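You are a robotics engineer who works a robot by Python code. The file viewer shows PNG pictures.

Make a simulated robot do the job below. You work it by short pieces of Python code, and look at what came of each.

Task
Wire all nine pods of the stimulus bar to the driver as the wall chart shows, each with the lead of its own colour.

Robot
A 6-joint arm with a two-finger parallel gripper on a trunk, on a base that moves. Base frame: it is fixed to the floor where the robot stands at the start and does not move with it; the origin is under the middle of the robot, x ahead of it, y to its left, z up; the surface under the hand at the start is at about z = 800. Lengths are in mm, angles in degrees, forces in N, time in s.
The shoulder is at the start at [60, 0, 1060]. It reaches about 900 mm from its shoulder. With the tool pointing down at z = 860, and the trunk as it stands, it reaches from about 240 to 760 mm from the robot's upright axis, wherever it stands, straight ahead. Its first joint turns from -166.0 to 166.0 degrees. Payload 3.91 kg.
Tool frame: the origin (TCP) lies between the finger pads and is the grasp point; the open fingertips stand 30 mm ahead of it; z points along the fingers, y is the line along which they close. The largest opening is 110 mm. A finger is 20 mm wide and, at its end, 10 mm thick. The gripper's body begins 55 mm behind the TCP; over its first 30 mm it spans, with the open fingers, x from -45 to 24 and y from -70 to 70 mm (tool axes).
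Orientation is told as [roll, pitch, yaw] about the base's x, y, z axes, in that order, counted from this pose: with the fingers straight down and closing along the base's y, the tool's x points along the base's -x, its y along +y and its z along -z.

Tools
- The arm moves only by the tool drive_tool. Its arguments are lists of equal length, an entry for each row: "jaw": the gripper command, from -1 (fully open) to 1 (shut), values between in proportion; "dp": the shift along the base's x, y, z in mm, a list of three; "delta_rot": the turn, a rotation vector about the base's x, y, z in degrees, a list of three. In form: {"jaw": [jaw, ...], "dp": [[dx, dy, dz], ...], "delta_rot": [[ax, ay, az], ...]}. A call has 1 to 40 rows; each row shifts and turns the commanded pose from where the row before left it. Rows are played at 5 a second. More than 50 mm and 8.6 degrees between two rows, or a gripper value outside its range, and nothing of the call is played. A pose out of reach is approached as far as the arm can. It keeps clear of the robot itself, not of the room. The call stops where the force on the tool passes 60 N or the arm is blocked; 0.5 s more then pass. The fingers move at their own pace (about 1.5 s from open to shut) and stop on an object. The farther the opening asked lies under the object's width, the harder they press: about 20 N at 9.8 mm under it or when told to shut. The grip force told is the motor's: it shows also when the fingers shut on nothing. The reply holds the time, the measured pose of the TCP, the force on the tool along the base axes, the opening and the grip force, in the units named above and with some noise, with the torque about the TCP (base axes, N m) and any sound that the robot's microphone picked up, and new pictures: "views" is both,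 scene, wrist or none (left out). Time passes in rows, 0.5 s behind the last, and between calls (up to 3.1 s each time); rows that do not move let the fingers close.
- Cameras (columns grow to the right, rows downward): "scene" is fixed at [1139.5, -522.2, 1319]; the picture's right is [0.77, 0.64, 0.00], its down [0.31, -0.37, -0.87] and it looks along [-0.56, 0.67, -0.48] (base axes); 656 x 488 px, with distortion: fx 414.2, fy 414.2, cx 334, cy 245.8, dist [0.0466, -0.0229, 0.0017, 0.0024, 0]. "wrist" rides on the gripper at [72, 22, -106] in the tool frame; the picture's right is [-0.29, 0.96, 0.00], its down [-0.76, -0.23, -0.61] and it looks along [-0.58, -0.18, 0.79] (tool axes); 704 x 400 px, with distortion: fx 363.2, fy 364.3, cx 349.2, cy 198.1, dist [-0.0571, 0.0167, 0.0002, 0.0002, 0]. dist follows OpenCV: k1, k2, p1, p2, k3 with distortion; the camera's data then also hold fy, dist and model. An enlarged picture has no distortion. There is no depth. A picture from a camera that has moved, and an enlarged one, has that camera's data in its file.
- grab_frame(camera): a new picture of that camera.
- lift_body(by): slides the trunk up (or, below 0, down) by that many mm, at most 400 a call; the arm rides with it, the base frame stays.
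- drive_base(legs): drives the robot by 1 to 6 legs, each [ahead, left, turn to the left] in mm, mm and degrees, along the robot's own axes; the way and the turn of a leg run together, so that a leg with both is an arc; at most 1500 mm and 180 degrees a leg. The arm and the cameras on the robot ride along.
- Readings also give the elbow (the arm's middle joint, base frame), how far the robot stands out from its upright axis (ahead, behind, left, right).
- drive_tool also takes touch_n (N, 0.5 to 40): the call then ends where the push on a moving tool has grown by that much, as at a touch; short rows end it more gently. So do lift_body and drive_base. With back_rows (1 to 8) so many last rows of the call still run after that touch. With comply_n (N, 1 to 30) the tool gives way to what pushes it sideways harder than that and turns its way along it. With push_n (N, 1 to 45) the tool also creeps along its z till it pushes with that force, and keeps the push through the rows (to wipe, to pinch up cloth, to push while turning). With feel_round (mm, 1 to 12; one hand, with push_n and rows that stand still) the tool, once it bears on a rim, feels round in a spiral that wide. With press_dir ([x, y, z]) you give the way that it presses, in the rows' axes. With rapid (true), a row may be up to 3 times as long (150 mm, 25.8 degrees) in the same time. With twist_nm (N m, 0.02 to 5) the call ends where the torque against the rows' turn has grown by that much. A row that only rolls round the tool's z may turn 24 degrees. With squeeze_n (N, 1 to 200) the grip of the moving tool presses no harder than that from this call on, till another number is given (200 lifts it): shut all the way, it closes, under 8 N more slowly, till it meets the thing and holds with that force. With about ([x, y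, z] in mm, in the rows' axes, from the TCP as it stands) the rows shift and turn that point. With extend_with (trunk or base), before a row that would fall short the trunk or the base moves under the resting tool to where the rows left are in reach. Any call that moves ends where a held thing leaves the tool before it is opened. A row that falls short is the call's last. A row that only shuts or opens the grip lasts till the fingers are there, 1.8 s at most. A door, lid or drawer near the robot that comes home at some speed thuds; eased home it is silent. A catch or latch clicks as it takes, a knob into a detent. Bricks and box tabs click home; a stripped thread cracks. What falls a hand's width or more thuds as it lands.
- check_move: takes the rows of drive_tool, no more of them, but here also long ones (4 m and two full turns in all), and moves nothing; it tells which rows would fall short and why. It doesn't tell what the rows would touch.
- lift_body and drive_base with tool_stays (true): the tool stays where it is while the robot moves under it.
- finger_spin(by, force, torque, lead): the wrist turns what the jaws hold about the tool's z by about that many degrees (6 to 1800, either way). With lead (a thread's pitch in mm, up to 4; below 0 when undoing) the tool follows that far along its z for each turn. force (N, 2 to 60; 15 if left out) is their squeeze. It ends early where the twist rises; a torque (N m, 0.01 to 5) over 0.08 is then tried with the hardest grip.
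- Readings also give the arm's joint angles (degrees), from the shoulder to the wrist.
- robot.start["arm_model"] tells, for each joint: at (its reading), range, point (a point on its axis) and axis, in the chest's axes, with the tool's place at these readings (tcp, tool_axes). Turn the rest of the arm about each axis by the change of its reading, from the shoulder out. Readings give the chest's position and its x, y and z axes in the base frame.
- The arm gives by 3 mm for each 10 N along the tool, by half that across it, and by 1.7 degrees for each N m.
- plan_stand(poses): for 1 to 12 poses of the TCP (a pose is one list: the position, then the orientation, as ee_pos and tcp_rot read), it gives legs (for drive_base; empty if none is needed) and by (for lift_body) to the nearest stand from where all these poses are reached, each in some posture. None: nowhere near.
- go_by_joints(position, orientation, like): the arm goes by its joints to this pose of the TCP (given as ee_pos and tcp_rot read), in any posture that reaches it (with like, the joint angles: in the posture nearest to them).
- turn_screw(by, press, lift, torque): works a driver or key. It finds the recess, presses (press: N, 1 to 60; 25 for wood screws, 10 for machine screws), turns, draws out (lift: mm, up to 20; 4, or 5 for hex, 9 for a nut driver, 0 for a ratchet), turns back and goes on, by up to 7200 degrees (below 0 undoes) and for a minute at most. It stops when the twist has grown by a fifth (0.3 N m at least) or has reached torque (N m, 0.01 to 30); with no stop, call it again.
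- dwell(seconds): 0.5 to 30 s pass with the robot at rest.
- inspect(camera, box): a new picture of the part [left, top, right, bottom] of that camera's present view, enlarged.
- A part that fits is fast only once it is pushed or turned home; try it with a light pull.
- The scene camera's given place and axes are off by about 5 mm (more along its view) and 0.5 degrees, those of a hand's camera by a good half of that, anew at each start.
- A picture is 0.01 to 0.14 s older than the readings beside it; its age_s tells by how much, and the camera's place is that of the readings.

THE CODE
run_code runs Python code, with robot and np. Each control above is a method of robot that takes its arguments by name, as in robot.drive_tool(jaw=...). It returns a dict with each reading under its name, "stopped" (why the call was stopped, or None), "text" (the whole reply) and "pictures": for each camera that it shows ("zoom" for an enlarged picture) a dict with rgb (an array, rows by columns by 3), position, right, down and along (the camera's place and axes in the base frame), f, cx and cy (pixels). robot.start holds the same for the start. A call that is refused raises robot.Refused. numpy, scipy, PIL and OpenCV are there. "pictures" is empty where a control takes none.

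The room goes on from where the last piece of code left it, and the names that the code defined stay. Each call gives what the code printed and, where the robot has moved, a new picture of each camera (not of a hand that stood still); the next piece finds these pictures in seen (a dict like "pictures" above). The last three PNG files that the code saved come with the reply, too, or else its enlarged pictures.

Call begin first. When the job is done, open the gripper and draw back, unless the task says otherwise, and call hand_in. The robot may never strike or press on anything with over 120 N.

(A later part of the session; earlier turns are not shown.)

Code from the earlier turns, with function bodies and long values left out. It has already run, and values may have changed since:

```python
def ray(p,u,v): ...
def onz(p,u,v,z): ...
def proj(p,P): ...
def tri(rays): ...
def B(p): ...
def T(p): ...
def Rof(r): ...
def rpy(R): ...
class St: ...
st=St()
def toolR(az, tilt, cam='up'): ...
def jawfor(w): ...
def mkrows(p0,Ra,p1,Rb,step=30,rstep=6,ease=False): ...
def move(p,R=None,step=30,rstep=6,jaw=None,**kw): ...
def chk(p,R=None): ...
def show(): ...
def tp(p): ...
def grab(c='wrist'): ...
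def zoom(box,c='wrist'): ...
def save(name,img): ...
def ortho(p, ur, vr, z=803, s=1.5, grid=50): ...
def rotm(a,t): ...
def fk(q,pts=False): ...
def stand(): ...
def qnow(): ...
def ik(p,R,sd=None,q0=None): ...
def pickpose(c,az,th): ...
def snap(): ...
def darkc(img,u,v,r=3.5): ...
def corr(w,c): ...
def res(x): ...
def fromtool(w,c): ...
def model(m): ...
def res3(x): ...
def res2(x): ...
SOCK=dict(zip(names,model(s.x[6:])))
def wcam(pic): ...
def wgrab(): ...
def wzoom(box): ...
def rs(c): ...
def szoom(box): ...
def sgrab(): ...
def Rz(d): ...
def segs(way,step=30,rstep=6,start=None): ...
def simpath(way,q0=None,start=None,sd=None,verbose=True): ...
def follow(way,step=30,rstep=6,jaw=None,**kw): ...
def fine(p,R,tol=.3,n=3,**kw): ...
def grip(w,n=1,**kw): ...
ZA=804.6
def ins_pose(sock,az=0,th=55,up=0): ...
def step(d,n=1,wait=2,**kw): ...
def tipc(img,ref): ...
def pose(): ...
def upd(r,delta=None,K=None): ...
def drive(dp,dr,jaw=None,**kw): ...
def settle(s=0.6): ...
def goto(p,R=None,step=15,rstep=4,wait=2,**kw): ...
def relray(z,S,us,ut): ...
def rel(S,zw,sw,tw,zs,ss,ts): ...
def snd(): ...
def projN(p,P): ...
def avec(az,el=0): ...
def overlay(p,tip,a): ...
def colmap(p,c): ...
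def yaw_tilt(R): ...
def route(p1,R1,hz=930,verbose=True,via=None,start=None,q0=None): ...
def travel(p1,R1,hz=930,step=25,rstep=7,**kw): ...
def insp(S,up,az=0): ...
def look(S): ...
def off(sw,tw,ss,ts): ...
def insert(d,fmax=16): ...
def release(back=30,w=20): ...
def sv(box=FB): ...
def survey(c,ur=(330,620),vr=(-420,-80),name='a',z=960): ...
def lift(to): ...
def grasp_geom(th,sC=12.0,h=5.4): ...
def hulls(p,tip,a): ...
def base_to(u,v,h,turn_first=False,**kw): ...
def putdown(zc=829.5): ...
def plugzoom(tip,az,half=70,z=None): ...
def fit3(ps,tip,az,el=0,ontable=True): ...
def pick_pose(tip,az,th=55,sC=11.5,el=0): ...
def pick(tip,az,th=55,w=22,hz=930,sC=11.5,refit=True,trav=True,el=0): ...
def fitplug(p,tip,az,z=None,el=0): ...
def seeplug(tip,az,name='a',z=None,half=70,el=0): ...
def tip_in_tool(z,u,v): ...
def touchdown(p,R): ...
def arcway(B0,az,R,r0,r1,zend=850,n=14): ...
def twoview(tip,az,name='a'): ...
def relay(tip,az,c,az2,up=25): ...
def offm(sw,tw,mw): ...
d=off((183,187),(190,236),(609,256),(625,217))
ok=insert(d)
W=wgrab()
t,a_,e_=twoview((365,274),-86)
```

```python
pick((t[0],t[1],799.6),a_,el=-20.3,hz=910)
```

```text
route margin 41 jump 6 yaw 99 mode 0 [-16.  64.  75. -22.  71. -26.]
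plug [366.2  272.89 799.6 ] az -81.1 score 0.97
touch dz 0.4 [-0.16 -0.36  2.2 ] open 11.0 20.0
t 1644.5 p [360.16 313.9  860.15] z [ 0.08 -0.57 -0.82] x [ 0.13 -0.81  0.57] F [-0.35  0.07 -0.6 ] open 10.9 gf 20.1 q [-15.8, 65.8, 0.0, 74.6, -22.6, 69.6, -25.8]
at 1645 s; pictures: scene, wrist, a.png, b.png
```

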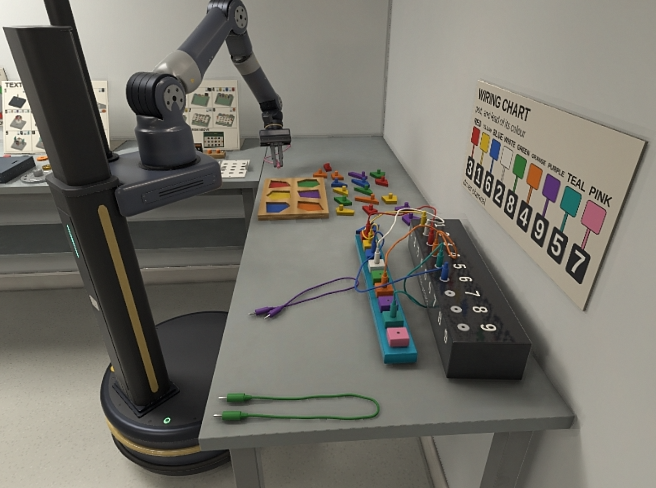

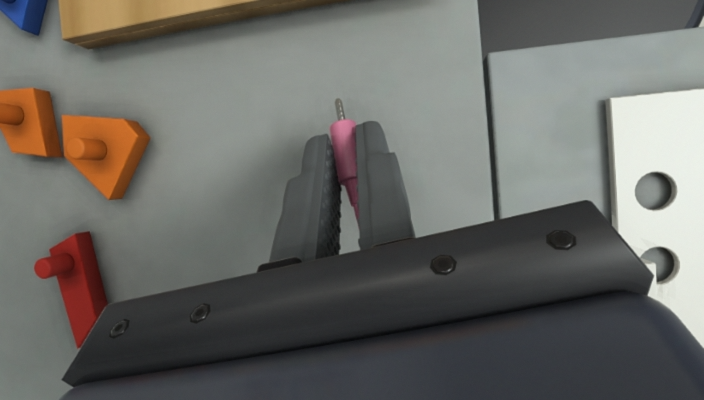

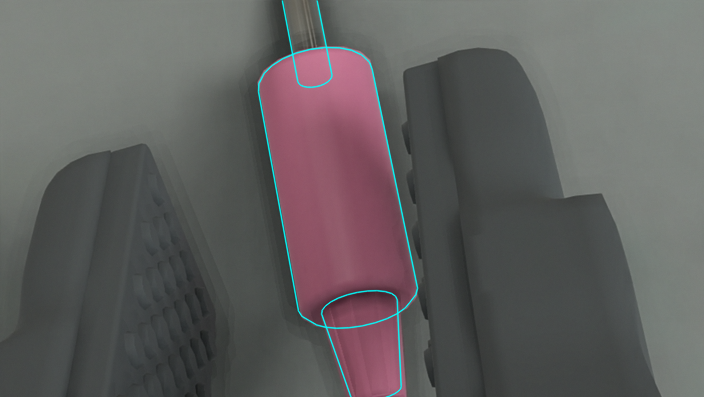

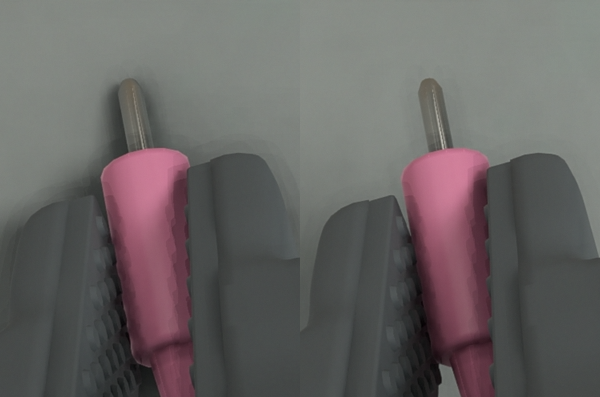

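```python
TT=tip_in_tool(st.Zg,277,79);print(TT)
S=SOCK['p9'];pi_,Ri=insp(S,6)
way=[((362,340,950),pose()[1]),((370,430,1050),toolR(-100,0,'up')),((385,500,1150),toolR(70,35,'down')),((385,500,1230),toolR(70,35,'down')),((385,480,1310),toolR(65,35,'down'))]
wayA=[((430,200,1315),toolR(40,35,'down')),((430,-150,1310),toolR(10,35,'down'))]
mm,mj,q=simpath(way+wayA)
if mm>3:
    follow(way[:3],step=12,rstep=4);follow(way[3:],step=7);settle(1);show();save('a',szoom([230,0,400,200])['rgb'])
    follow(wayA,step=11,rstep=3);settle(1)
    base_to(0,-420,0,turn_first=True,tool_stays=True);show()
```

```text
[16.35 -0.42 47.03]
margin 34 maxjump 4 min|q6| 38 end [ 78.  -4.  91.  26.  68. -49.]
t 1657.9 p [ 383.94  480.47 1310.25] z [ 0.24  0.52 -0.82] x [-0.34 -0.74 -0.57] F [ 0.01 -0.08 -0.14] open 10.9 gf 19.6 q [-12.9, 24.1, 0.0, 60.2, 5.8, 61.0, -9.8]
base None [  -2.76 -415.38   -0.5  1130.3 ] []
t 1688.3 p [ 431.31 -146.4  1307.6 ] z [ 0.57  0.1  -0.82] x [-0.81 -0.14 -0.57] F [-0.57  1.13 -0.4 ] open 10.9 gf 20.1 q [-44.5, 7.9, 0.0, 80.2, -20.9, 63.3, 38.7]
at 1688 s; pictures: scene, wrist, a.png
```

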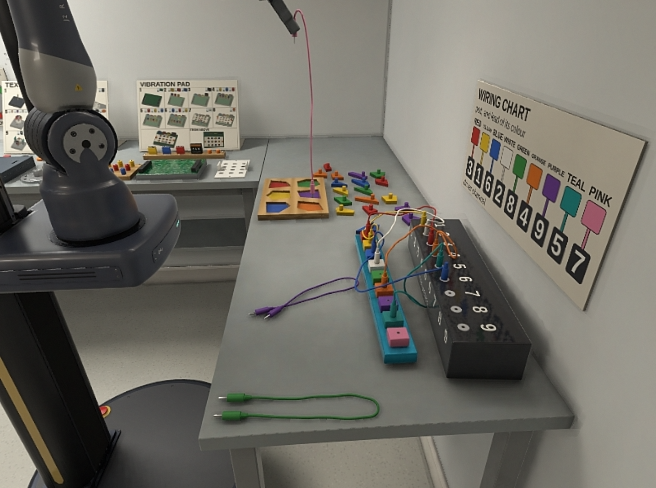

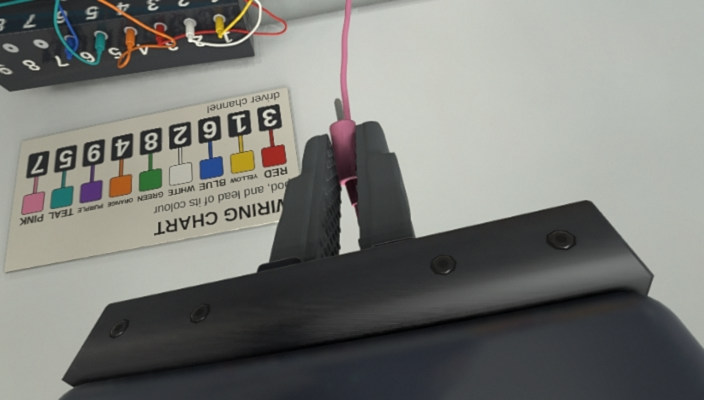

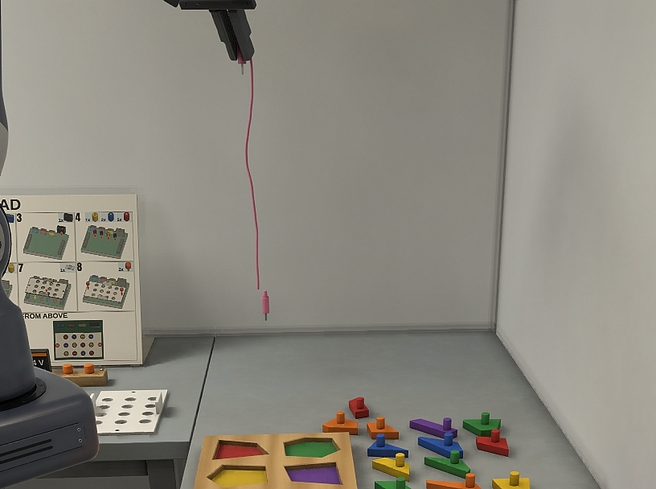

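```python
goto((370,-250,1260),Ri,step=5,rstep=3)
r=robot.lift_body(by=float(950-stand()[3]),tool_stays=True);upd(r);print(r['stopped'],stand());settle(3);show()
way=[((370,-255,1200),Ri),((385,-340,1175),Ri),((430,-470,1100),Ri),((490,-580,1010),Ri),(pi_+[-30,-15,60],Ri)]
mm,mj,q=simpath(way);ims=[]
FB=[250,200,450,400]
if mm>3:
    follow(way[:2],step=7);ims.append(sv(FB));follow(way[2:4],step=10);ims.append(sv(FB))
    goto(*way[4],step=10);ims.append(sv(FB));show();save('a',np.hstack(ims))
```

```text
None [  -2.26 -415.45   -0.5   949.2 ]
t 1700.7 p [ 368.33 -251.29 1260.76] z [ 0.57  0.   -0.82] x [-0.82 -0.   -0.57] F [-0.04 -0.02 -0.34] open 10.9 gf 19.7 q [-41.0, -5.0, 0.0, 69.3, -21.9, 87.9, 35.6]
margin 30 maxjump 5 min|q6| 39 end [ 30.  29.  84.  28.  39. -48.]
t 1716.9 p [ 560.39 -646.07  953.92] z [ 0.57  0.   -0.82] x [-0.82 -0.01 -0.57] F [0.44 0.15 0.01] open 10.9 gf 20.1 q [30.3, 29.2, 0.0, 84.1, 27.8, 39.1, -48.6]
at 1717 s; pictures: scene, wrist, a.png
```

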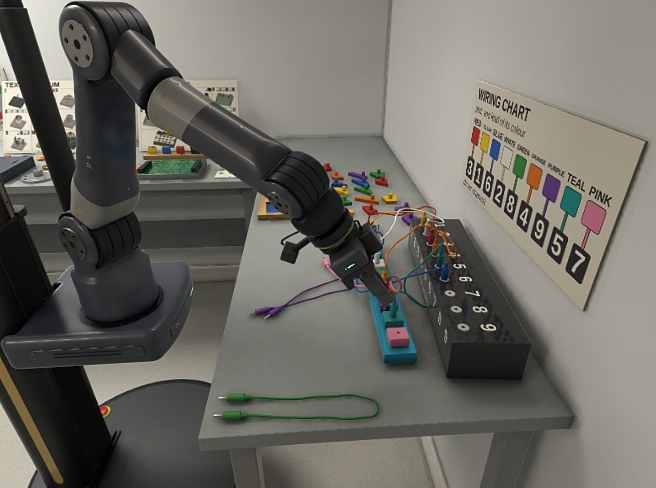

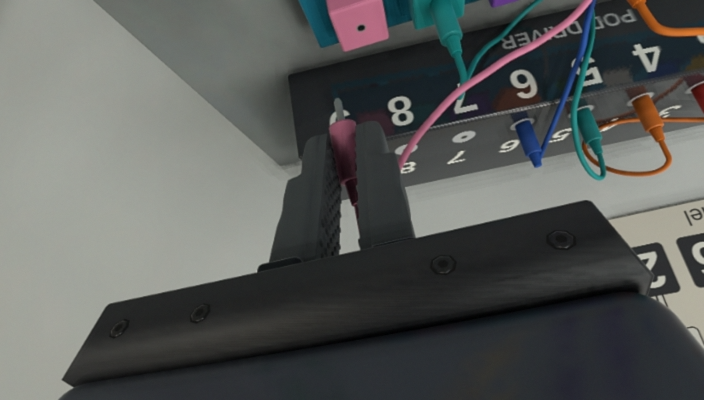

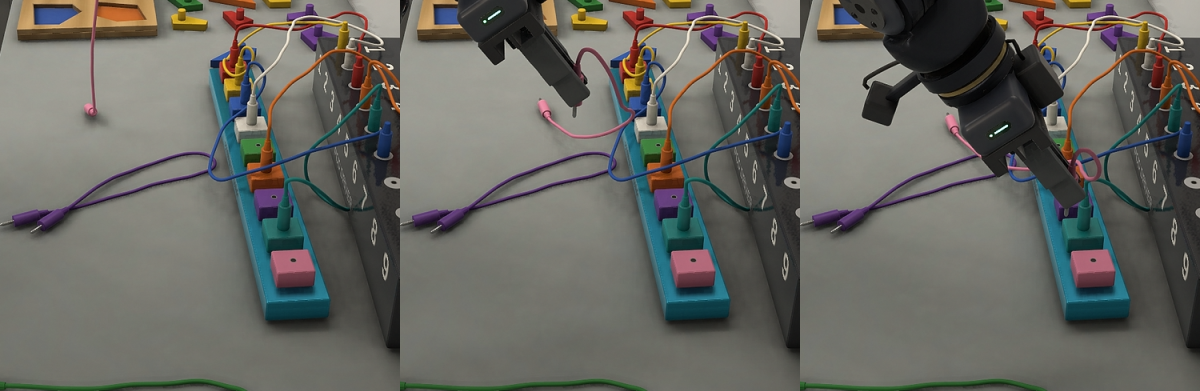

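```python
way=[insp(S+[-40,-15,0],55,42),insp(S+[-35,-10,0],14,42),insp(S,8,42)]
mm,mj,q=simpath(way)
if mm>3:
    follow(way,step=6,rstep=4);goto(*insp(S,6,42),step=3);show();save('a',szoom([280,220,470,380])['rgb']);look(S)
```

```text
margin 46 maxjump 4 min|q6| 41 end [ 33.  46.  67.  38.  63. -93.]
t 1723.1 p [ 593.76 -640.49  894.66] z [ 0.42  0.39 -0.82] x [-0.61 -0.55 -0.58] F [-0.15 -0.12 -0.34] open 10.9 gf 19.7 q [33.6, 46.8, 0.0, 66.2, 38.6, 63.8, -93.0]
wrist sock [162.44 140.23] tip [174.61 211.64] scene sock [608.31 258.52] tip [611.99 193.08]
at 1723 s; pictures: scene, wrist, a.png, b.png
```

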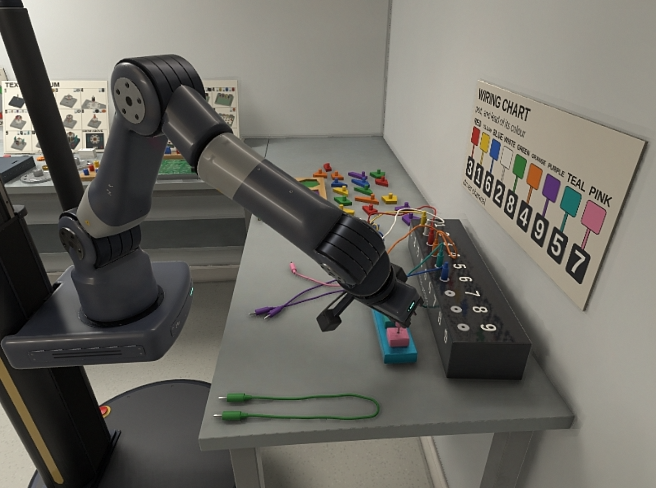

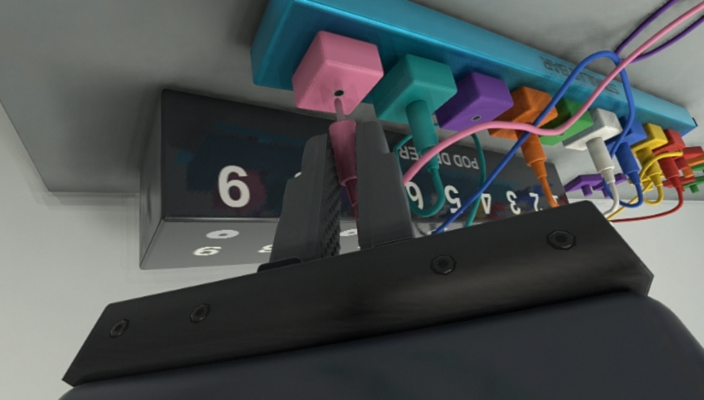

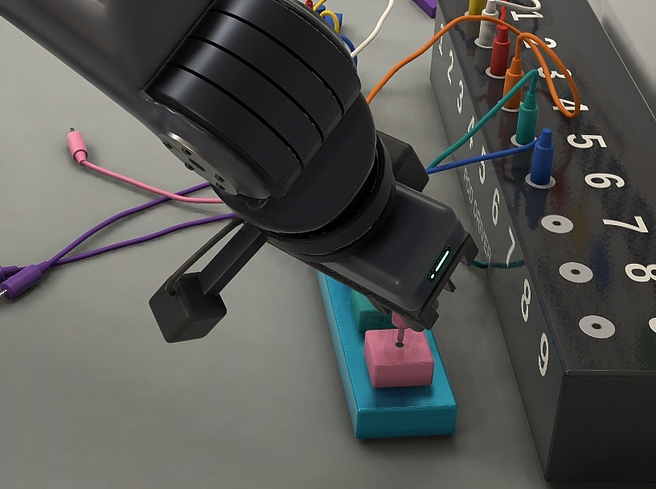

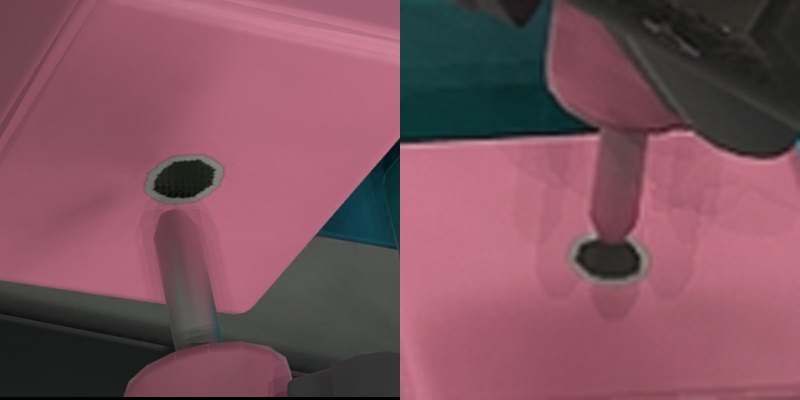

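```python
d=off((184,179),(173,212),(609,259),(612,240))
ok=insert(d)
if ok:
    release(back=30);show();goto(pose()[0]+[-10,0,50],step=8,wait=0);survey((415,-345),ur=(330,640),vr=(-560,-220),z=980)
    save('b',szoom([260,210,480,380])['rgb'])
```

```text
offset [-0.4  -1.76  3.39] miss 0.04
1.5:0,0,0.2 | 3.0:-0,0,0.5 | 4.3:-1,1,1.3 | 5.2:-2,1,2.4 | 6.7:-2,2,4.0 | 8.0:-2,2,3.0 | 9.7:-0,2,5.1 | 10.9:0,2,5.8 | 11.9:0,2,7.2 | 12.5:-2,2,9.4 | 13.1:-2,2,11.5 | 14.3:-2,2,8.5*['heard: snap'] | 15.5:-2,2,9.4 | 16.4:-2,2,12.7 | 17.1:-2,2,15.8 | 17.5:-3,3,18.4
snap True
t 1743.1 p [ 571.23 -660.5   894.7 ] z [ 0.43  0.39 -0.81] x [-0.6  -0.55 -0.58] F [ 0.21 -0.21  0.2 ] open 19.8 gf 0.1 q [36.9, 45.7, 0.0, 68.2, 39.1, 64.8, -96.6]
route margin 30 jump 5 yaw -42 mode 0 [-7. 23. 82.  1. 85.  6.]
at 1752 s; pictures: scene, wrist, a.png, b.png
```

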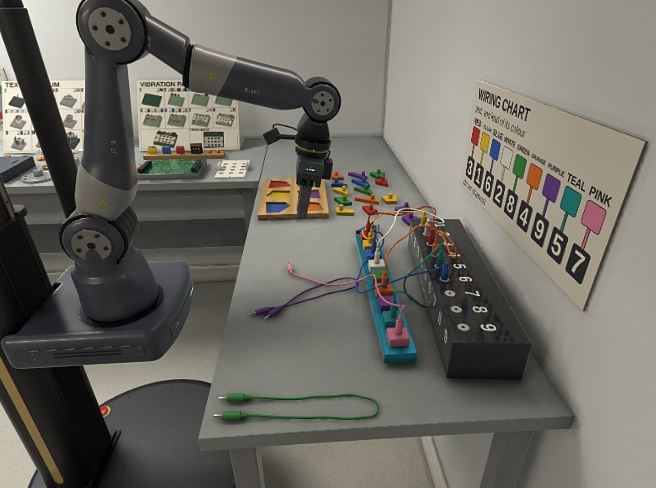

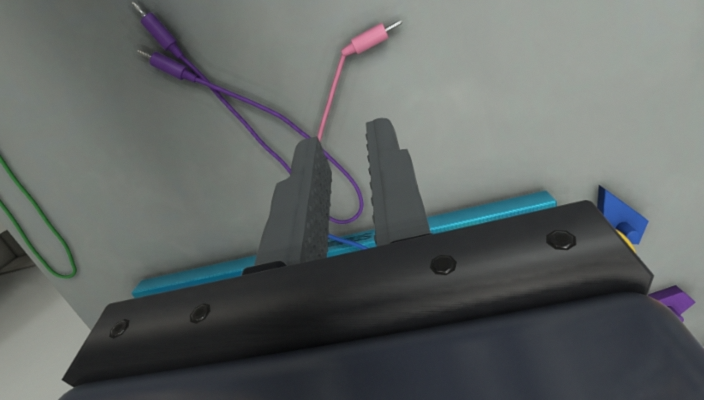

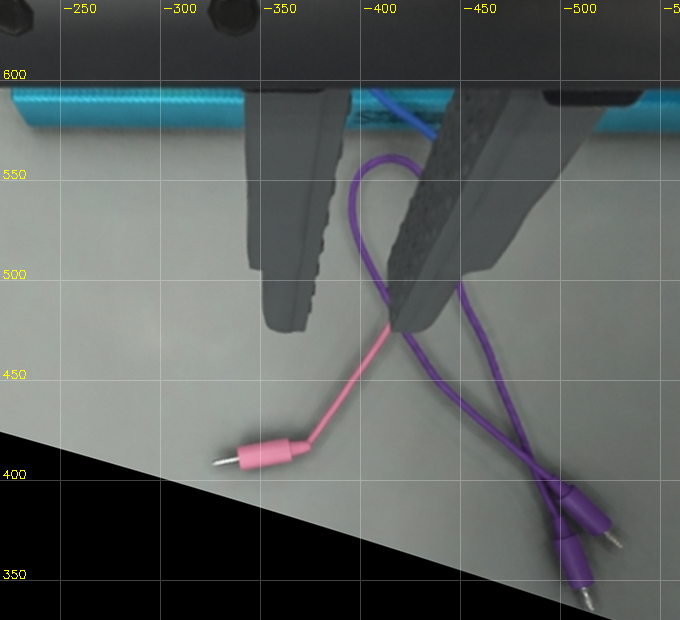

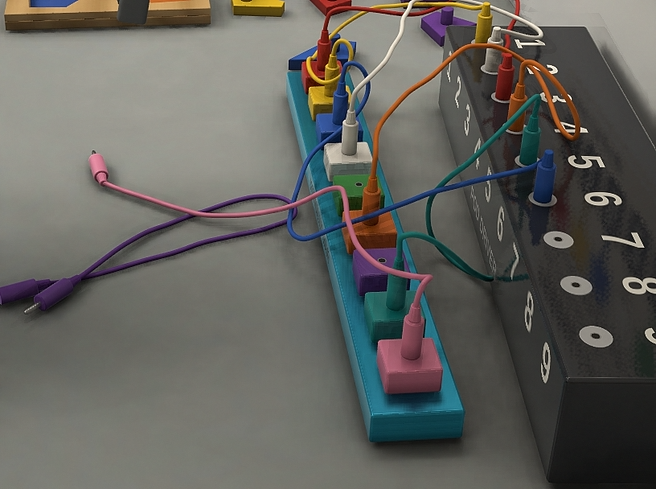

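```python
import inspect as _i
print(SOCK); show(); print(stand())
r=robot.grab_frame(camera='scene')
```

```text
{'p1': array([ 607.24, -262.65,  840.4 ]), 'p2': array([ 606.87, -308.72,  840.4 ]), 'p3': array([ 606.51, -354.79,  840.4 ]), 'p4': array([ 606.15, -400.86,  840.4 ]), 'p5': array([ 605.78, -446.93,  840.4 ]), 'p6': array([ 605.42, -493.  ,  840.4 ]), 'p7': array([ 605.05, -539.07,  840.4 ]), 'p8': array([ 604.69, -585.14,  840.4 ]), 'p9': array([ 604.33, -631.21,  840.4 ]), 'd1': array([ 732.82, -300.78,  878.16]), 'd2': array([ 728.55, -346.67,  878.16]), 'd3': array([ 724.27, -392.57,  878.16]), 'd4': array([ 720.  , -438.46,  878.16]), 'd5': array([ 715.73, -484.36,  878.16]), 'd6': array([ 711.46, -530.25,  878.16]), 'd7': array([ 707.18, -576.14,  878.16]), 'd8': array([ 702.91, -622.04,  878.16]), 'd9': array([ 698.64, -667.93,  878.16])}
t 1752.2 p [ 450.26 -370.12  980.09] z [-0.18  0.   -0.98] x [-0.98  0.    0.18] F [ 0.24 -0.01  0.16] open 19.8 gf 0.1 q [-6.6, 23.0, 0.0, 81.8, 1.2, 85.6, 6.0]
[  -2.69 -415.17   -0.5   949.6 ]
at 1752 s; pictures: none, as the robot has not moved
```

```python
W=survey((408,-345),ur=(310,660),vr=(-560,-200))
tip,az=seeplug((408,-326),101,'b')
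```

```text
route margin 29 jump 0 yaw 0 mode 0 [-7. 23. 85.  1. 82.  6.]
plug [ 408.24 -325.59  804.6 ] az 100.6 score 0.99
at 1757 s; pictures: scene, wrist, a.png, b.png
```

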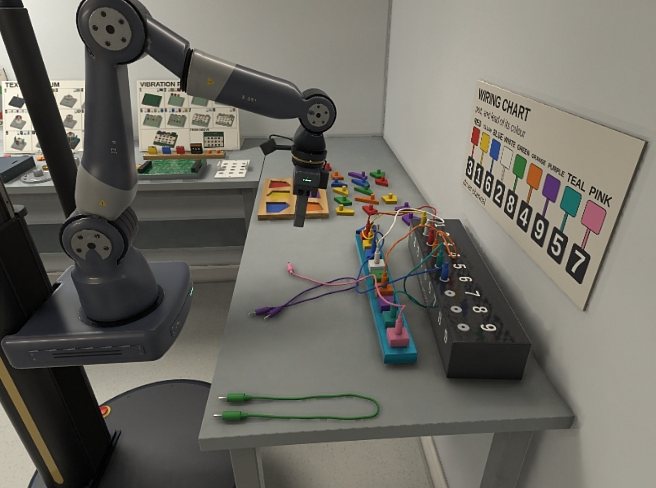

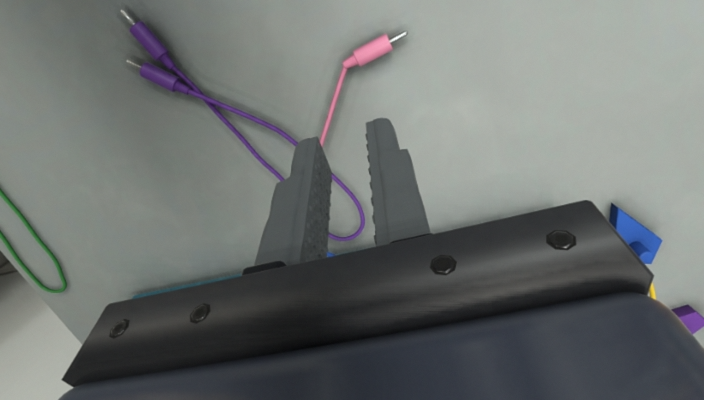

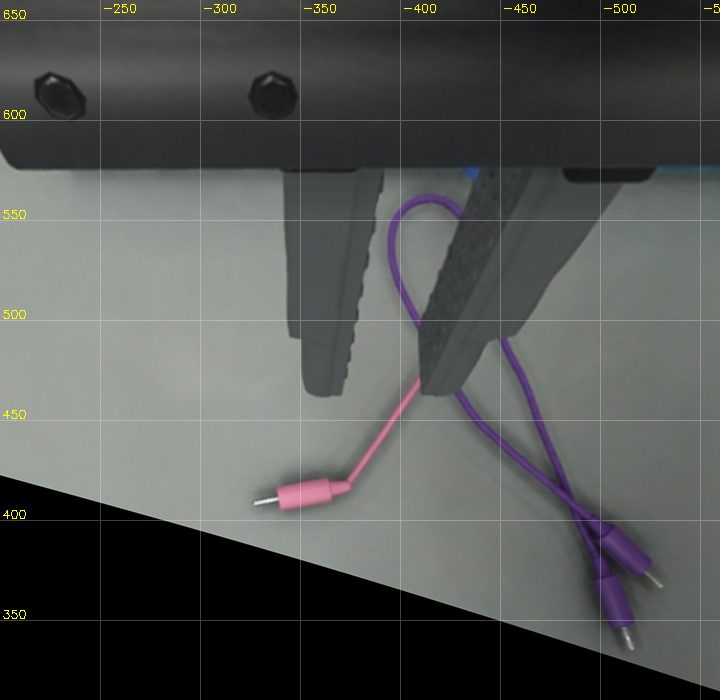

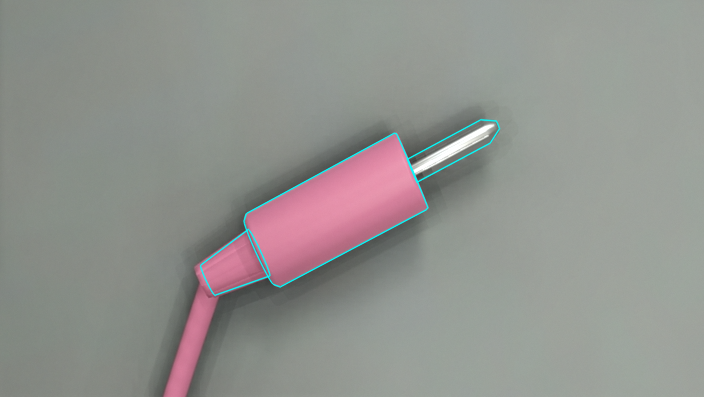

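```python
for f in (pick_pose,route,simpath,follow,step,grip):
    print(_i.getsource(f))
pp,Rp=pick_pose(np.array(tip),az,55,11.5,0);print(pp,Rp)
print(ik(pp,Rp))
w=route(pp+[0,0,45],Rp,930)
for a_ in (-38,-20,0,20,40,60):
    print(a_,ik(*insp(SOCK['d7'],6,a_)))
save('a',szoom([230,200,540,400])['rgb'])
```

```text
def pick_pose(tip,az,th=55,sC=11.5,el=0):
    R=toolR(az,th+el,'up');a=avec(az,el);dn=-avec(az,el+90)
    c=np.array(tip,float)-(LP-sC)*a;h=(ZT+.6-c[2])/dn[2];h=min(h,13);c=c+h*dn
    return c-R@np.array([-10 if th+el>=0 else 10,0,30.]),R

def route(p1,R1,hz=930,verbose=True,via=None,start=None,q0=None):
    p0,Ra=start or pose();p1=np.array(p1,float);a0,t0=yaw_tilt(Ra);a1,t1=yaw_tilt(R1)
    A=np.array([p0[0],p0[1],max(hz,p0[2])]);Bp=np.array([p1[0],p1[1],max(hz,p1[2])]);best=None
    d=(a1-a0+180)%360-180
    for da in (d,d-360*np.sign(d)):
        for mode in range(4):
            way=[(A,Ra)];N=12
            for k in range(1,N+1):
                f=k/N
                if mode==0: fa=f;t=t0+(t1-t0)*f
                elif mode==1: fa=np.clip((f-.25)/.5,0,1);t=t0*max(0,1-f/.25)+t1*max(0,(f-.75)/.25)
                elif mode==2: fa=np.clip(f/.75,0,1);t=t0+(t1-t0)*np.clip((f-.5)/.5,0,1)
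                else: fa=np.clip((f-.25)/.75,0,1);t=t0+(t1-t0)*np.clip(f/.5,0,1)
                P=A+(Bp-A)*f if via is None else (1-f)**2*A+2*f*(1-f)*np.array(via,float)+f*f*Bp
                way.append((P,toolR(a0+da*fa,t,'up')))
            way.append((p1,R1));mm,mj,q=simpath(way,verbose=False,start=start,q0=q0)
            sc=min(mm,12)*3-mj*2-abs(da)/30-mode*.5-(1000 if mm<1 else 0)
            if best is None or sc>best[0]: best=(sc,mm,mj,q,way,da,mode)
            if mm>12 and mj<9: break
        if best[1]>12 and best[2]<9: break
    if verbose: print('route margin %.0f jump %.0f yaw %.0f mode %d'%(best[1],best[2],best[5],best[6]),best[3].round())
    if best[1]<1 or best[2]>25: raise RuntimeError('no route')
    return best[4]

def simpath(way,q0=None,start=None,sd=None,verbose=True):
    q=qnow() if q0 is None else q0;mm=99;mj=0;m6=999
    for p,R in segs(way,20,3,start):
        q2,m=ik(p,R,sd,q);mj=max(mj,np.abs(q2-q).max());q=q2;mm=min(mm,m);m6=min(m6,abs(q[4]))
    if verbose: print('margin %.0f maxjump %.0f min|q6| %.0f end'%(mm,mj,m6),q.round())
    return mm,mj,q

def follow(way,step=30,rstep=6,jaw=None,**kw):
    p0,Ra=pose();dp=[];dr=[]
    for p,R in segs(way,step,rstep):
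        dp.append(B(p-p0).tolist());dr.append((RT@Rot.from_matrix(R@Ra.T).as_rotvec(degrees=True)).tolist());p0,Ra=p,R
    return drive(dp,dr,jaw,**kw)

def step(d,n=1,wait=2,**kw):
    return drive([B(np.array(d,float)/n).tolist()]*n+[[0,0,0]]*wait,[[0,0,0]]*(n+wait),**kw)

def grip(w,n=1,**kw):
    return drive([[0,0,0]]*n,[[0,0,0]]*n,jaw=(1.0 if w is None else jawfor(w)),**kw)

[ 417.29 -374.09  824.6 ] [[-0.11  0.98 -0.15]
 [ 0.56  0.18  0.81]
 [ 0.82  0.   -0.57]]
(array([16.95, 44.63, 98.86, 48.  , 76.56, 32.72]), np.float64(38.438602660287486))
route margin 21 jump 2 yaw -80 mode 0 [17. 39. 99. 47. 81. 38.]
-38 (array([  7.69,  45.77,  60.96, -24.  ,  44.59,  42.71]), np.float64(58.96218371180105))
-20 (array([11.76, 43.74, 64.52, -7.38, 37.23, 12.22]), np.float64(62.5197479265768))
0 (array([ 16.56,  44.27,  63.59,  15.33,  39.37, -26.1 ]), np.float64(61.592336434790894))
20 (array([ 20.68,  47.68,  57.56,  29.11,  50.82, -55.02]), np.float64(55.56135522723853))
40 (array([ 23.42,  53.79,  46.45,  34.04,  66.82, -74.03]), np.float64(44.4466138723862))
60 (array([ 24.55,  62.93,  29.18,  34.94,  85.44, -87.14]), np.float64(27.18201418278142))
at 1757 s; pictures: a.png
```

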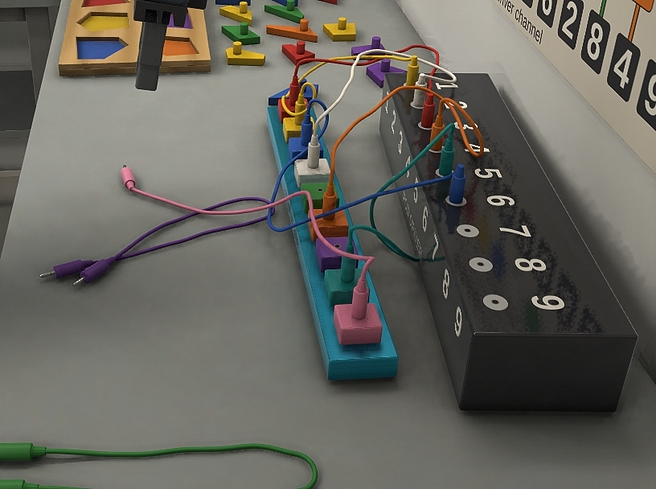

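```python
pick(tip,az)
```

```text
route margin 21 jump 2 yaw -80 mode 0 [17. 39. 99. 47. 81. 38.]
plug [ 407.85 -324.72  804.6 ] az 100.1 score 0.90
touch dz -1.2 [ 1.08 -0.14  5.03] open 10.7 19.7
t 1775.9 p [ 416.56 -374.13  853.76] z [-0.14  0.81 -0.57] x [-0.1   0.57  0.82] F [ 0.92 -0.63 -0.5 ] open 10.7 gf 19.7 q [17.0, 40.0, 0.0, 99.7, 48.0, 78.6, 35.5]
at 1776 s; pictures: scene, wrist, a.png, b.png
```

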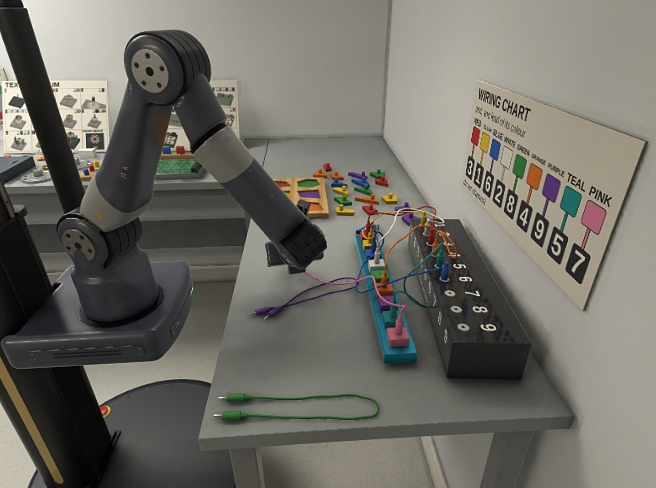

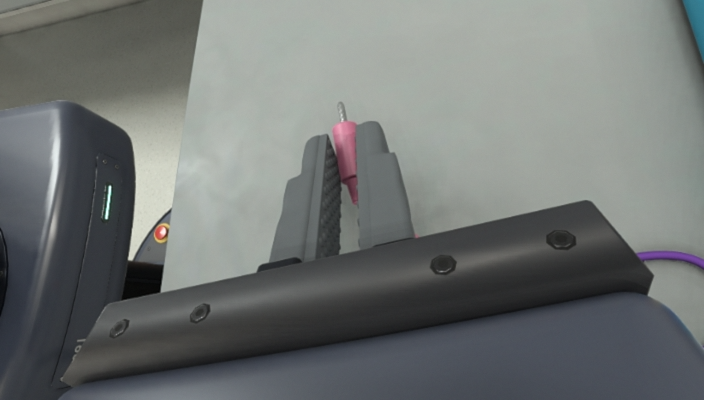

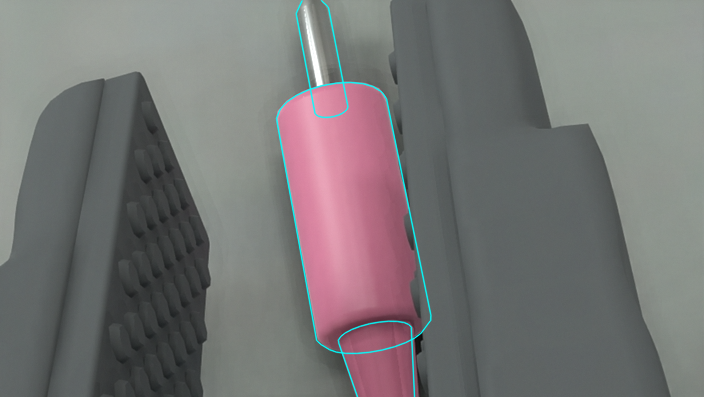

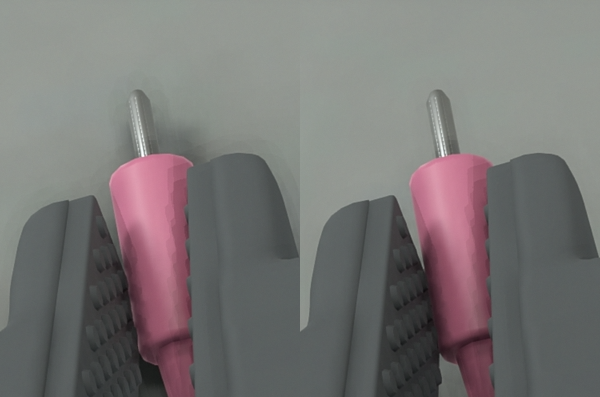

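```python
TT=tip_in_tool(st.Zg,286,92);print(TT)
S=SOCK['d7'];pi_,Ri=insp(S,6);print(pi_)
p,R=pose()
way=[((450,-420,960),R),((500,-480,1060),toolR(70,20,'up')),((560,-540,1120),toolR(30,-10,'up')),((620,-590,1130),Ri)]
print(yaw_tilt(Ri))
simpath(way)
```

```text
[12.45 -0.47 51.61]
[ 687.79 -575.67  933.58]
(np.float64(180.0), np.float64(-35.0))
margin -1 maxjump 4 min|q6| 63 end [ 21.  27.  56.  13.  64. -24.]
at 1776 s; pictures: none, as the robot has not moved
```

```python
way=[((440,-410,940),R),((490,-470,1040),toolR(125,25,'up')),((550,-530,1110),toolR(155,-5,'up')),((620,-590,1130),Ri)]
mm,mj,q=simpath(way)
if mm>3:
    follow(way,step=15,rstep=5);settle(1.5);show()
    save('a',szoom([230,120,560,400])['rgb'])
```

```text
margin 10 maxjump 3 min|q6| 64 end [ 21.  27.  56.  13.  64. -24.]
t 1784.5 p [ 620.09 -589.19 1129.17] z [ 0.57 -0.   -0.82] x [-0.82  0.   -0.57] F [-0.08 -0.11 -0.22] open 10.7 gf 20.1 q [20.6, 27.2, 0.0, 55.9, 13.1, 64.3, -23.1]
at 1784 s; pictures: scene, wrist, a.png
```

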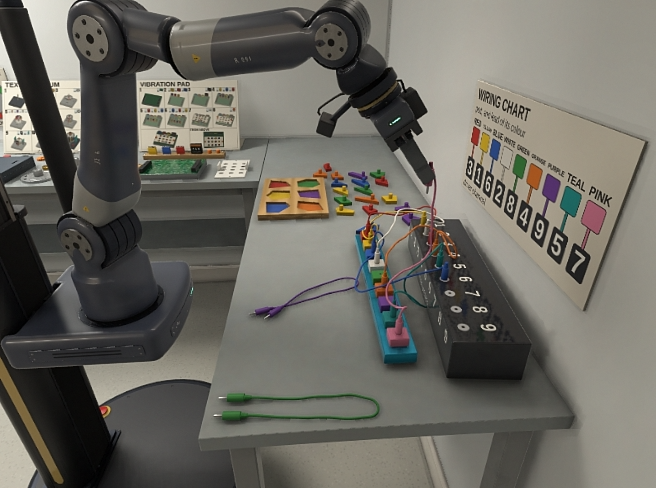

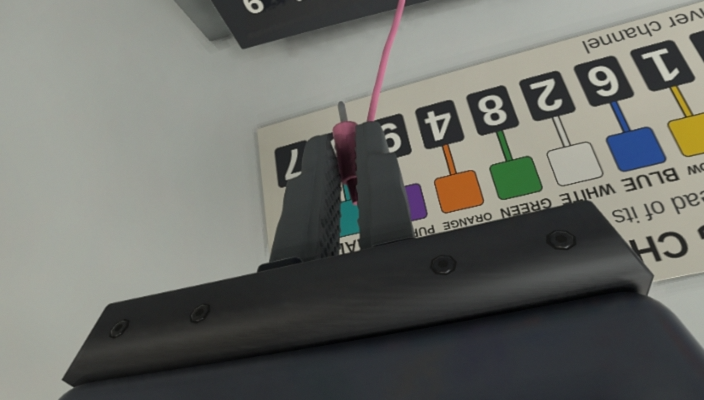

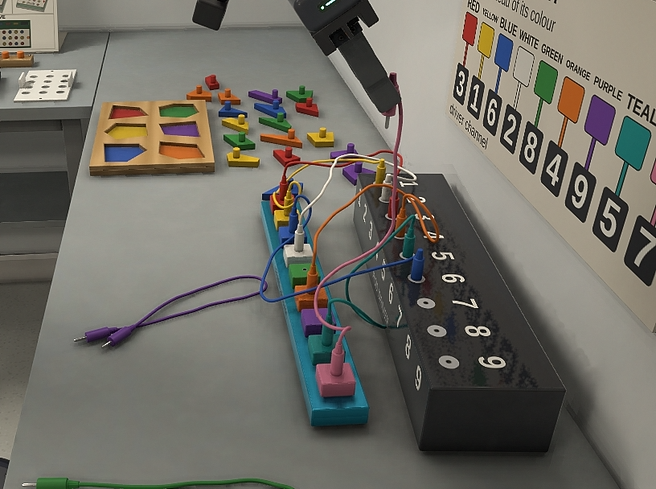

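```python
way=[((640,-640,1110),Ri),((650,-650,1030),Ri)]
mm,mj,q=simpath(way)
if mm>3:
    follow(way,step=10,rstep=5);settle(1.5);show()
    save('a',szoom([300,170,520,380])['rgb'])
```

```text
margin 48 maxjump 2 min|q6| 54 end [ 26.  37.  58.  18.  54. -33.]
t 1789.9 p [ 650.31 -649.44 1031.21] z [ 0.57  0.01 -0.82] x [-0.82 -0.   -0.57] F [-0.17 -0.04 -0.09] open 10.7 gf 20.3 q [25.6, 37.3, 0.0, 57.3, 18.2, 54.8, -32.8]
at 1790 s; pictures: scene, wrist, a.png
```

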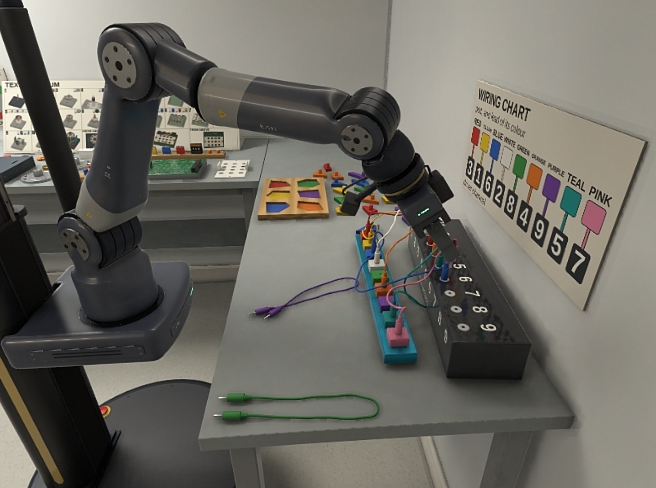

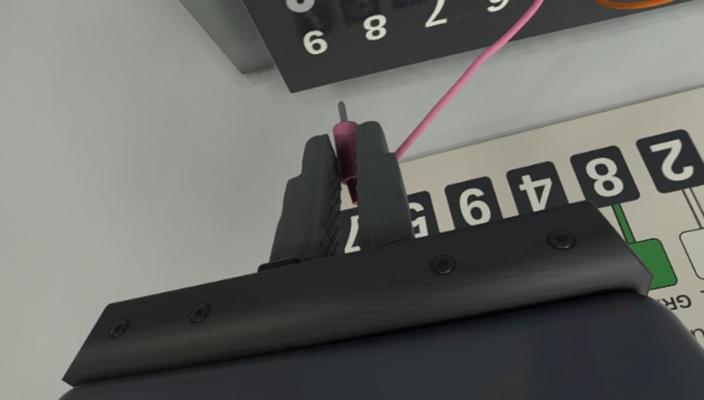

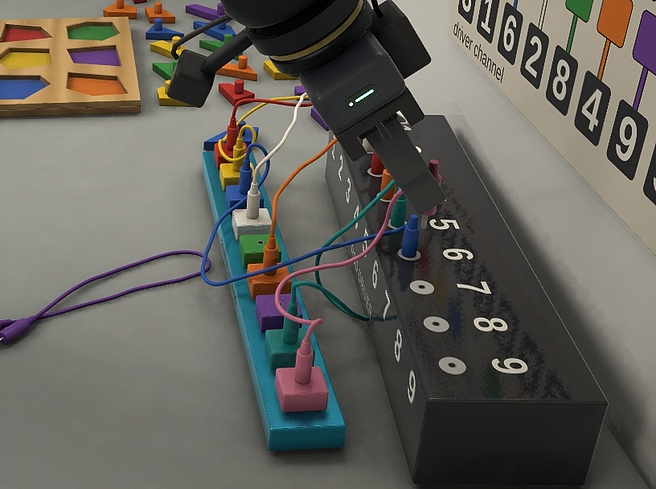

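```python
way=[((640,-700,1130),Ri),((625,-790,1160),Ri)]
mm,mj,q=simpath(way)
if mm>3:
    follow(way,step=10,rstep=5,touch_n=6);settle(1.5);show()
    save('a',szoom([300,150,560,400])['rgb'])
```

```text
margin 5 maxjump 10 min|q6| 58 end [ 39.  54.   7.  21.  91. -34.]
t 1800.2 p [ 625.15 -790.55 1157.94] z [ 0.57 -0.   -0.82] x [-0.82  0.01 -0.57] F [-0.04 -0.17 -0.16] open 10.7 gf 19.8 q [39.1, 54.6, 0.0, 5.4, 21.3, 91.7, -33.3]
at 1800 s; pictures: scene, wrist, a.png
```

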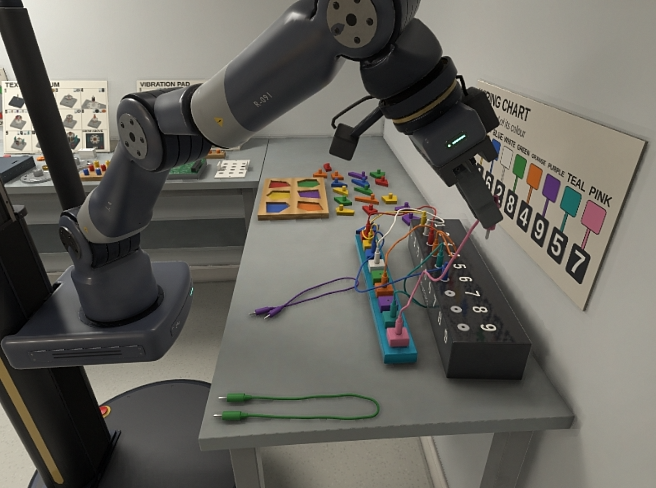

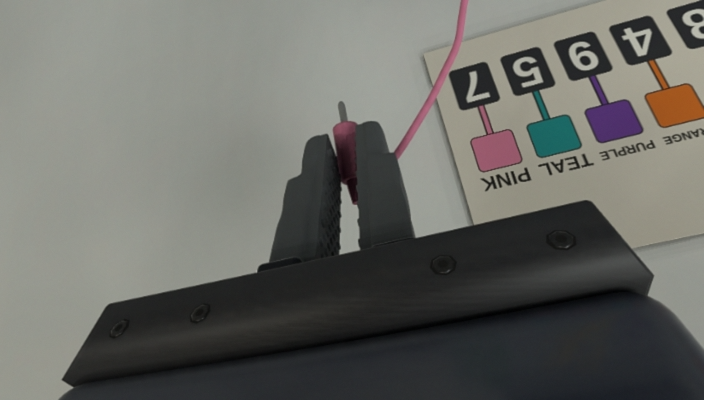

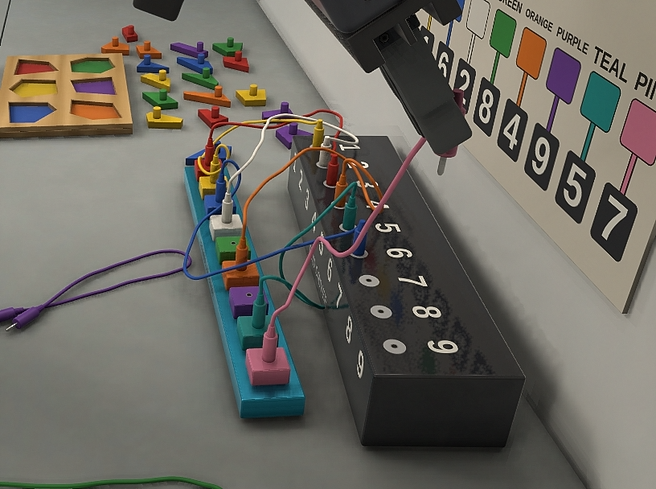

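```python
way=[((625,-780,1080),Ri),((630,-760,1000),Ri)]
mm,mj,q=simpath(way)
if mm>3:
    follow(way,step=10,rstep=5);settle(1.5);show()
    save('a',szoom([320,190,560,420])['rgb'])
```

```text
margin 15 maxjump 11 min|q6| 58 end [ 36.  45.  50.  24.  58. -45.]
t 1805.5 p [ 629.57 -758.81 1000.46] z [ 0.57 -0.   -0.82] x [-0.82 -0.01 -0.57] F [-0.04  0.16 -0.24] open 10.7 gf 19.6 q [36.5, 45.0, 0.0, 50.0, 23.9, 58.0, -45.0]
at 1806 s; pictures: scene, wrist, a.png
```

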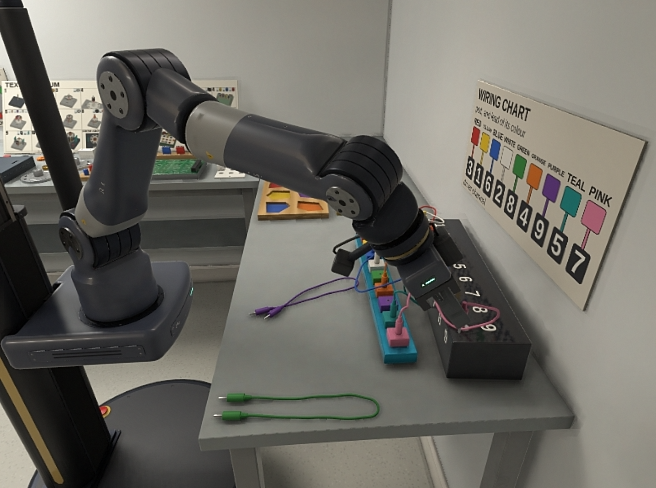

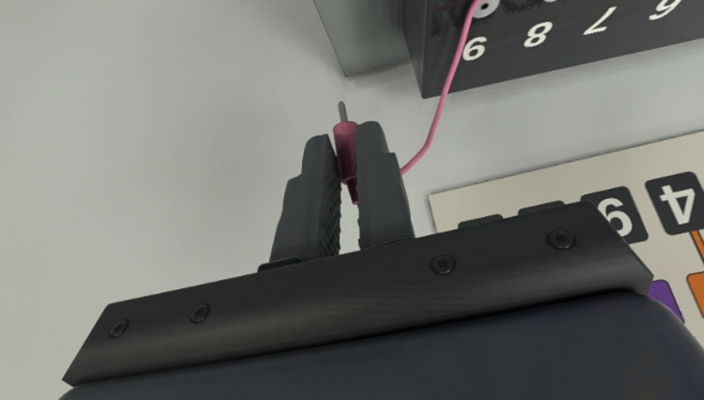

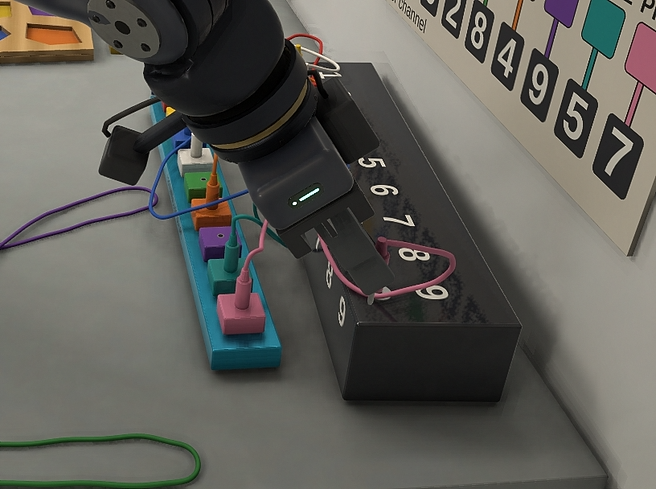

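```python
way=[((560,-750,990),Ri),((545,-740,915),Ri)]
mm,mj,q=simpath(way)
if mm>3:
    follow(way,step=10,rstep=5);settle(1.5);show()
    save('a',szoom([320,220,540,420])['rgb'])
```

```text
margin 53 maxjump 5 min|q6| 42 end [ 41.  38.  77.  34.  42. -62.]
t 1810.7 p [ 544.99 -740.2   916.26] z [ 0.57 -0.   -0.82] x [-0.82 -0.01 -0.57] F [ 0.15  0.01 -0.32] open 10.7 gf 20.1 q [40.6, 37.9, 0.0, 77.5, 34.1, 42.0, -62.5]
at 1811 s; pictures: scene, wrist, a.png
```

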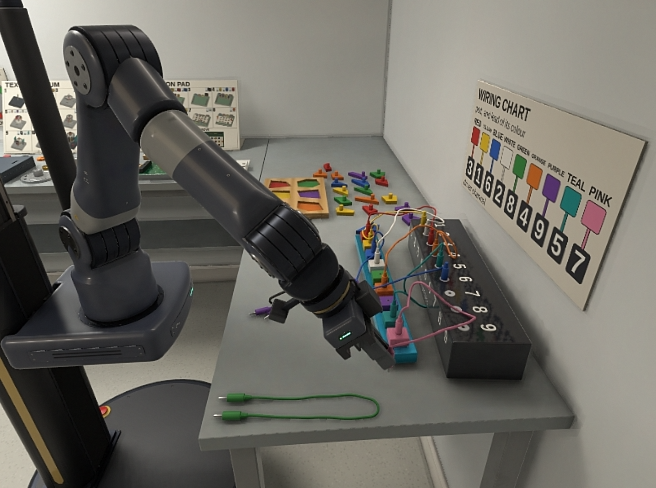

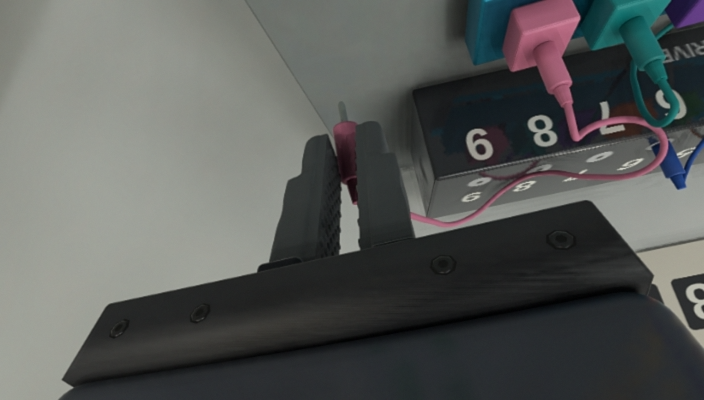

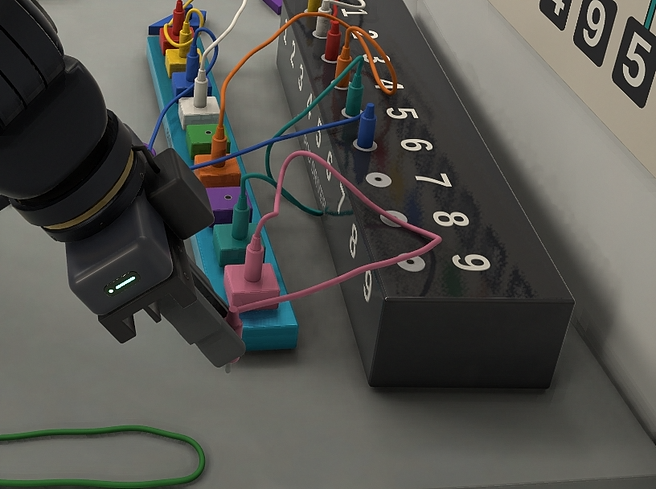

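```python
way=[((450,-720,905),Ri)]
mm,mj,q=simpath(way)
if mm>3:
    follow(way,step=10,rstep=5);settle(1.5);show()
    save('a',szoom([270,220,520,420])['rgb'])
```

```text
margin 57 maxjump 4 min|q6| 39 end [ 47.  28.  95.  42.  39. -77.]
t 1815.0 p [ 450.24 -719.55  905.06] z [ 0.57  0.01 -0.82] x [-0.82 -0.   -0.57] F [ 0.14 -0.17 -0.11] open 10.7 gf 20.0 q [47.4, 28.5, 0.0, 95.3, 42.6, 39.4, -77.6]
at 1815 s; pictures: scene, wrist, a.png
```

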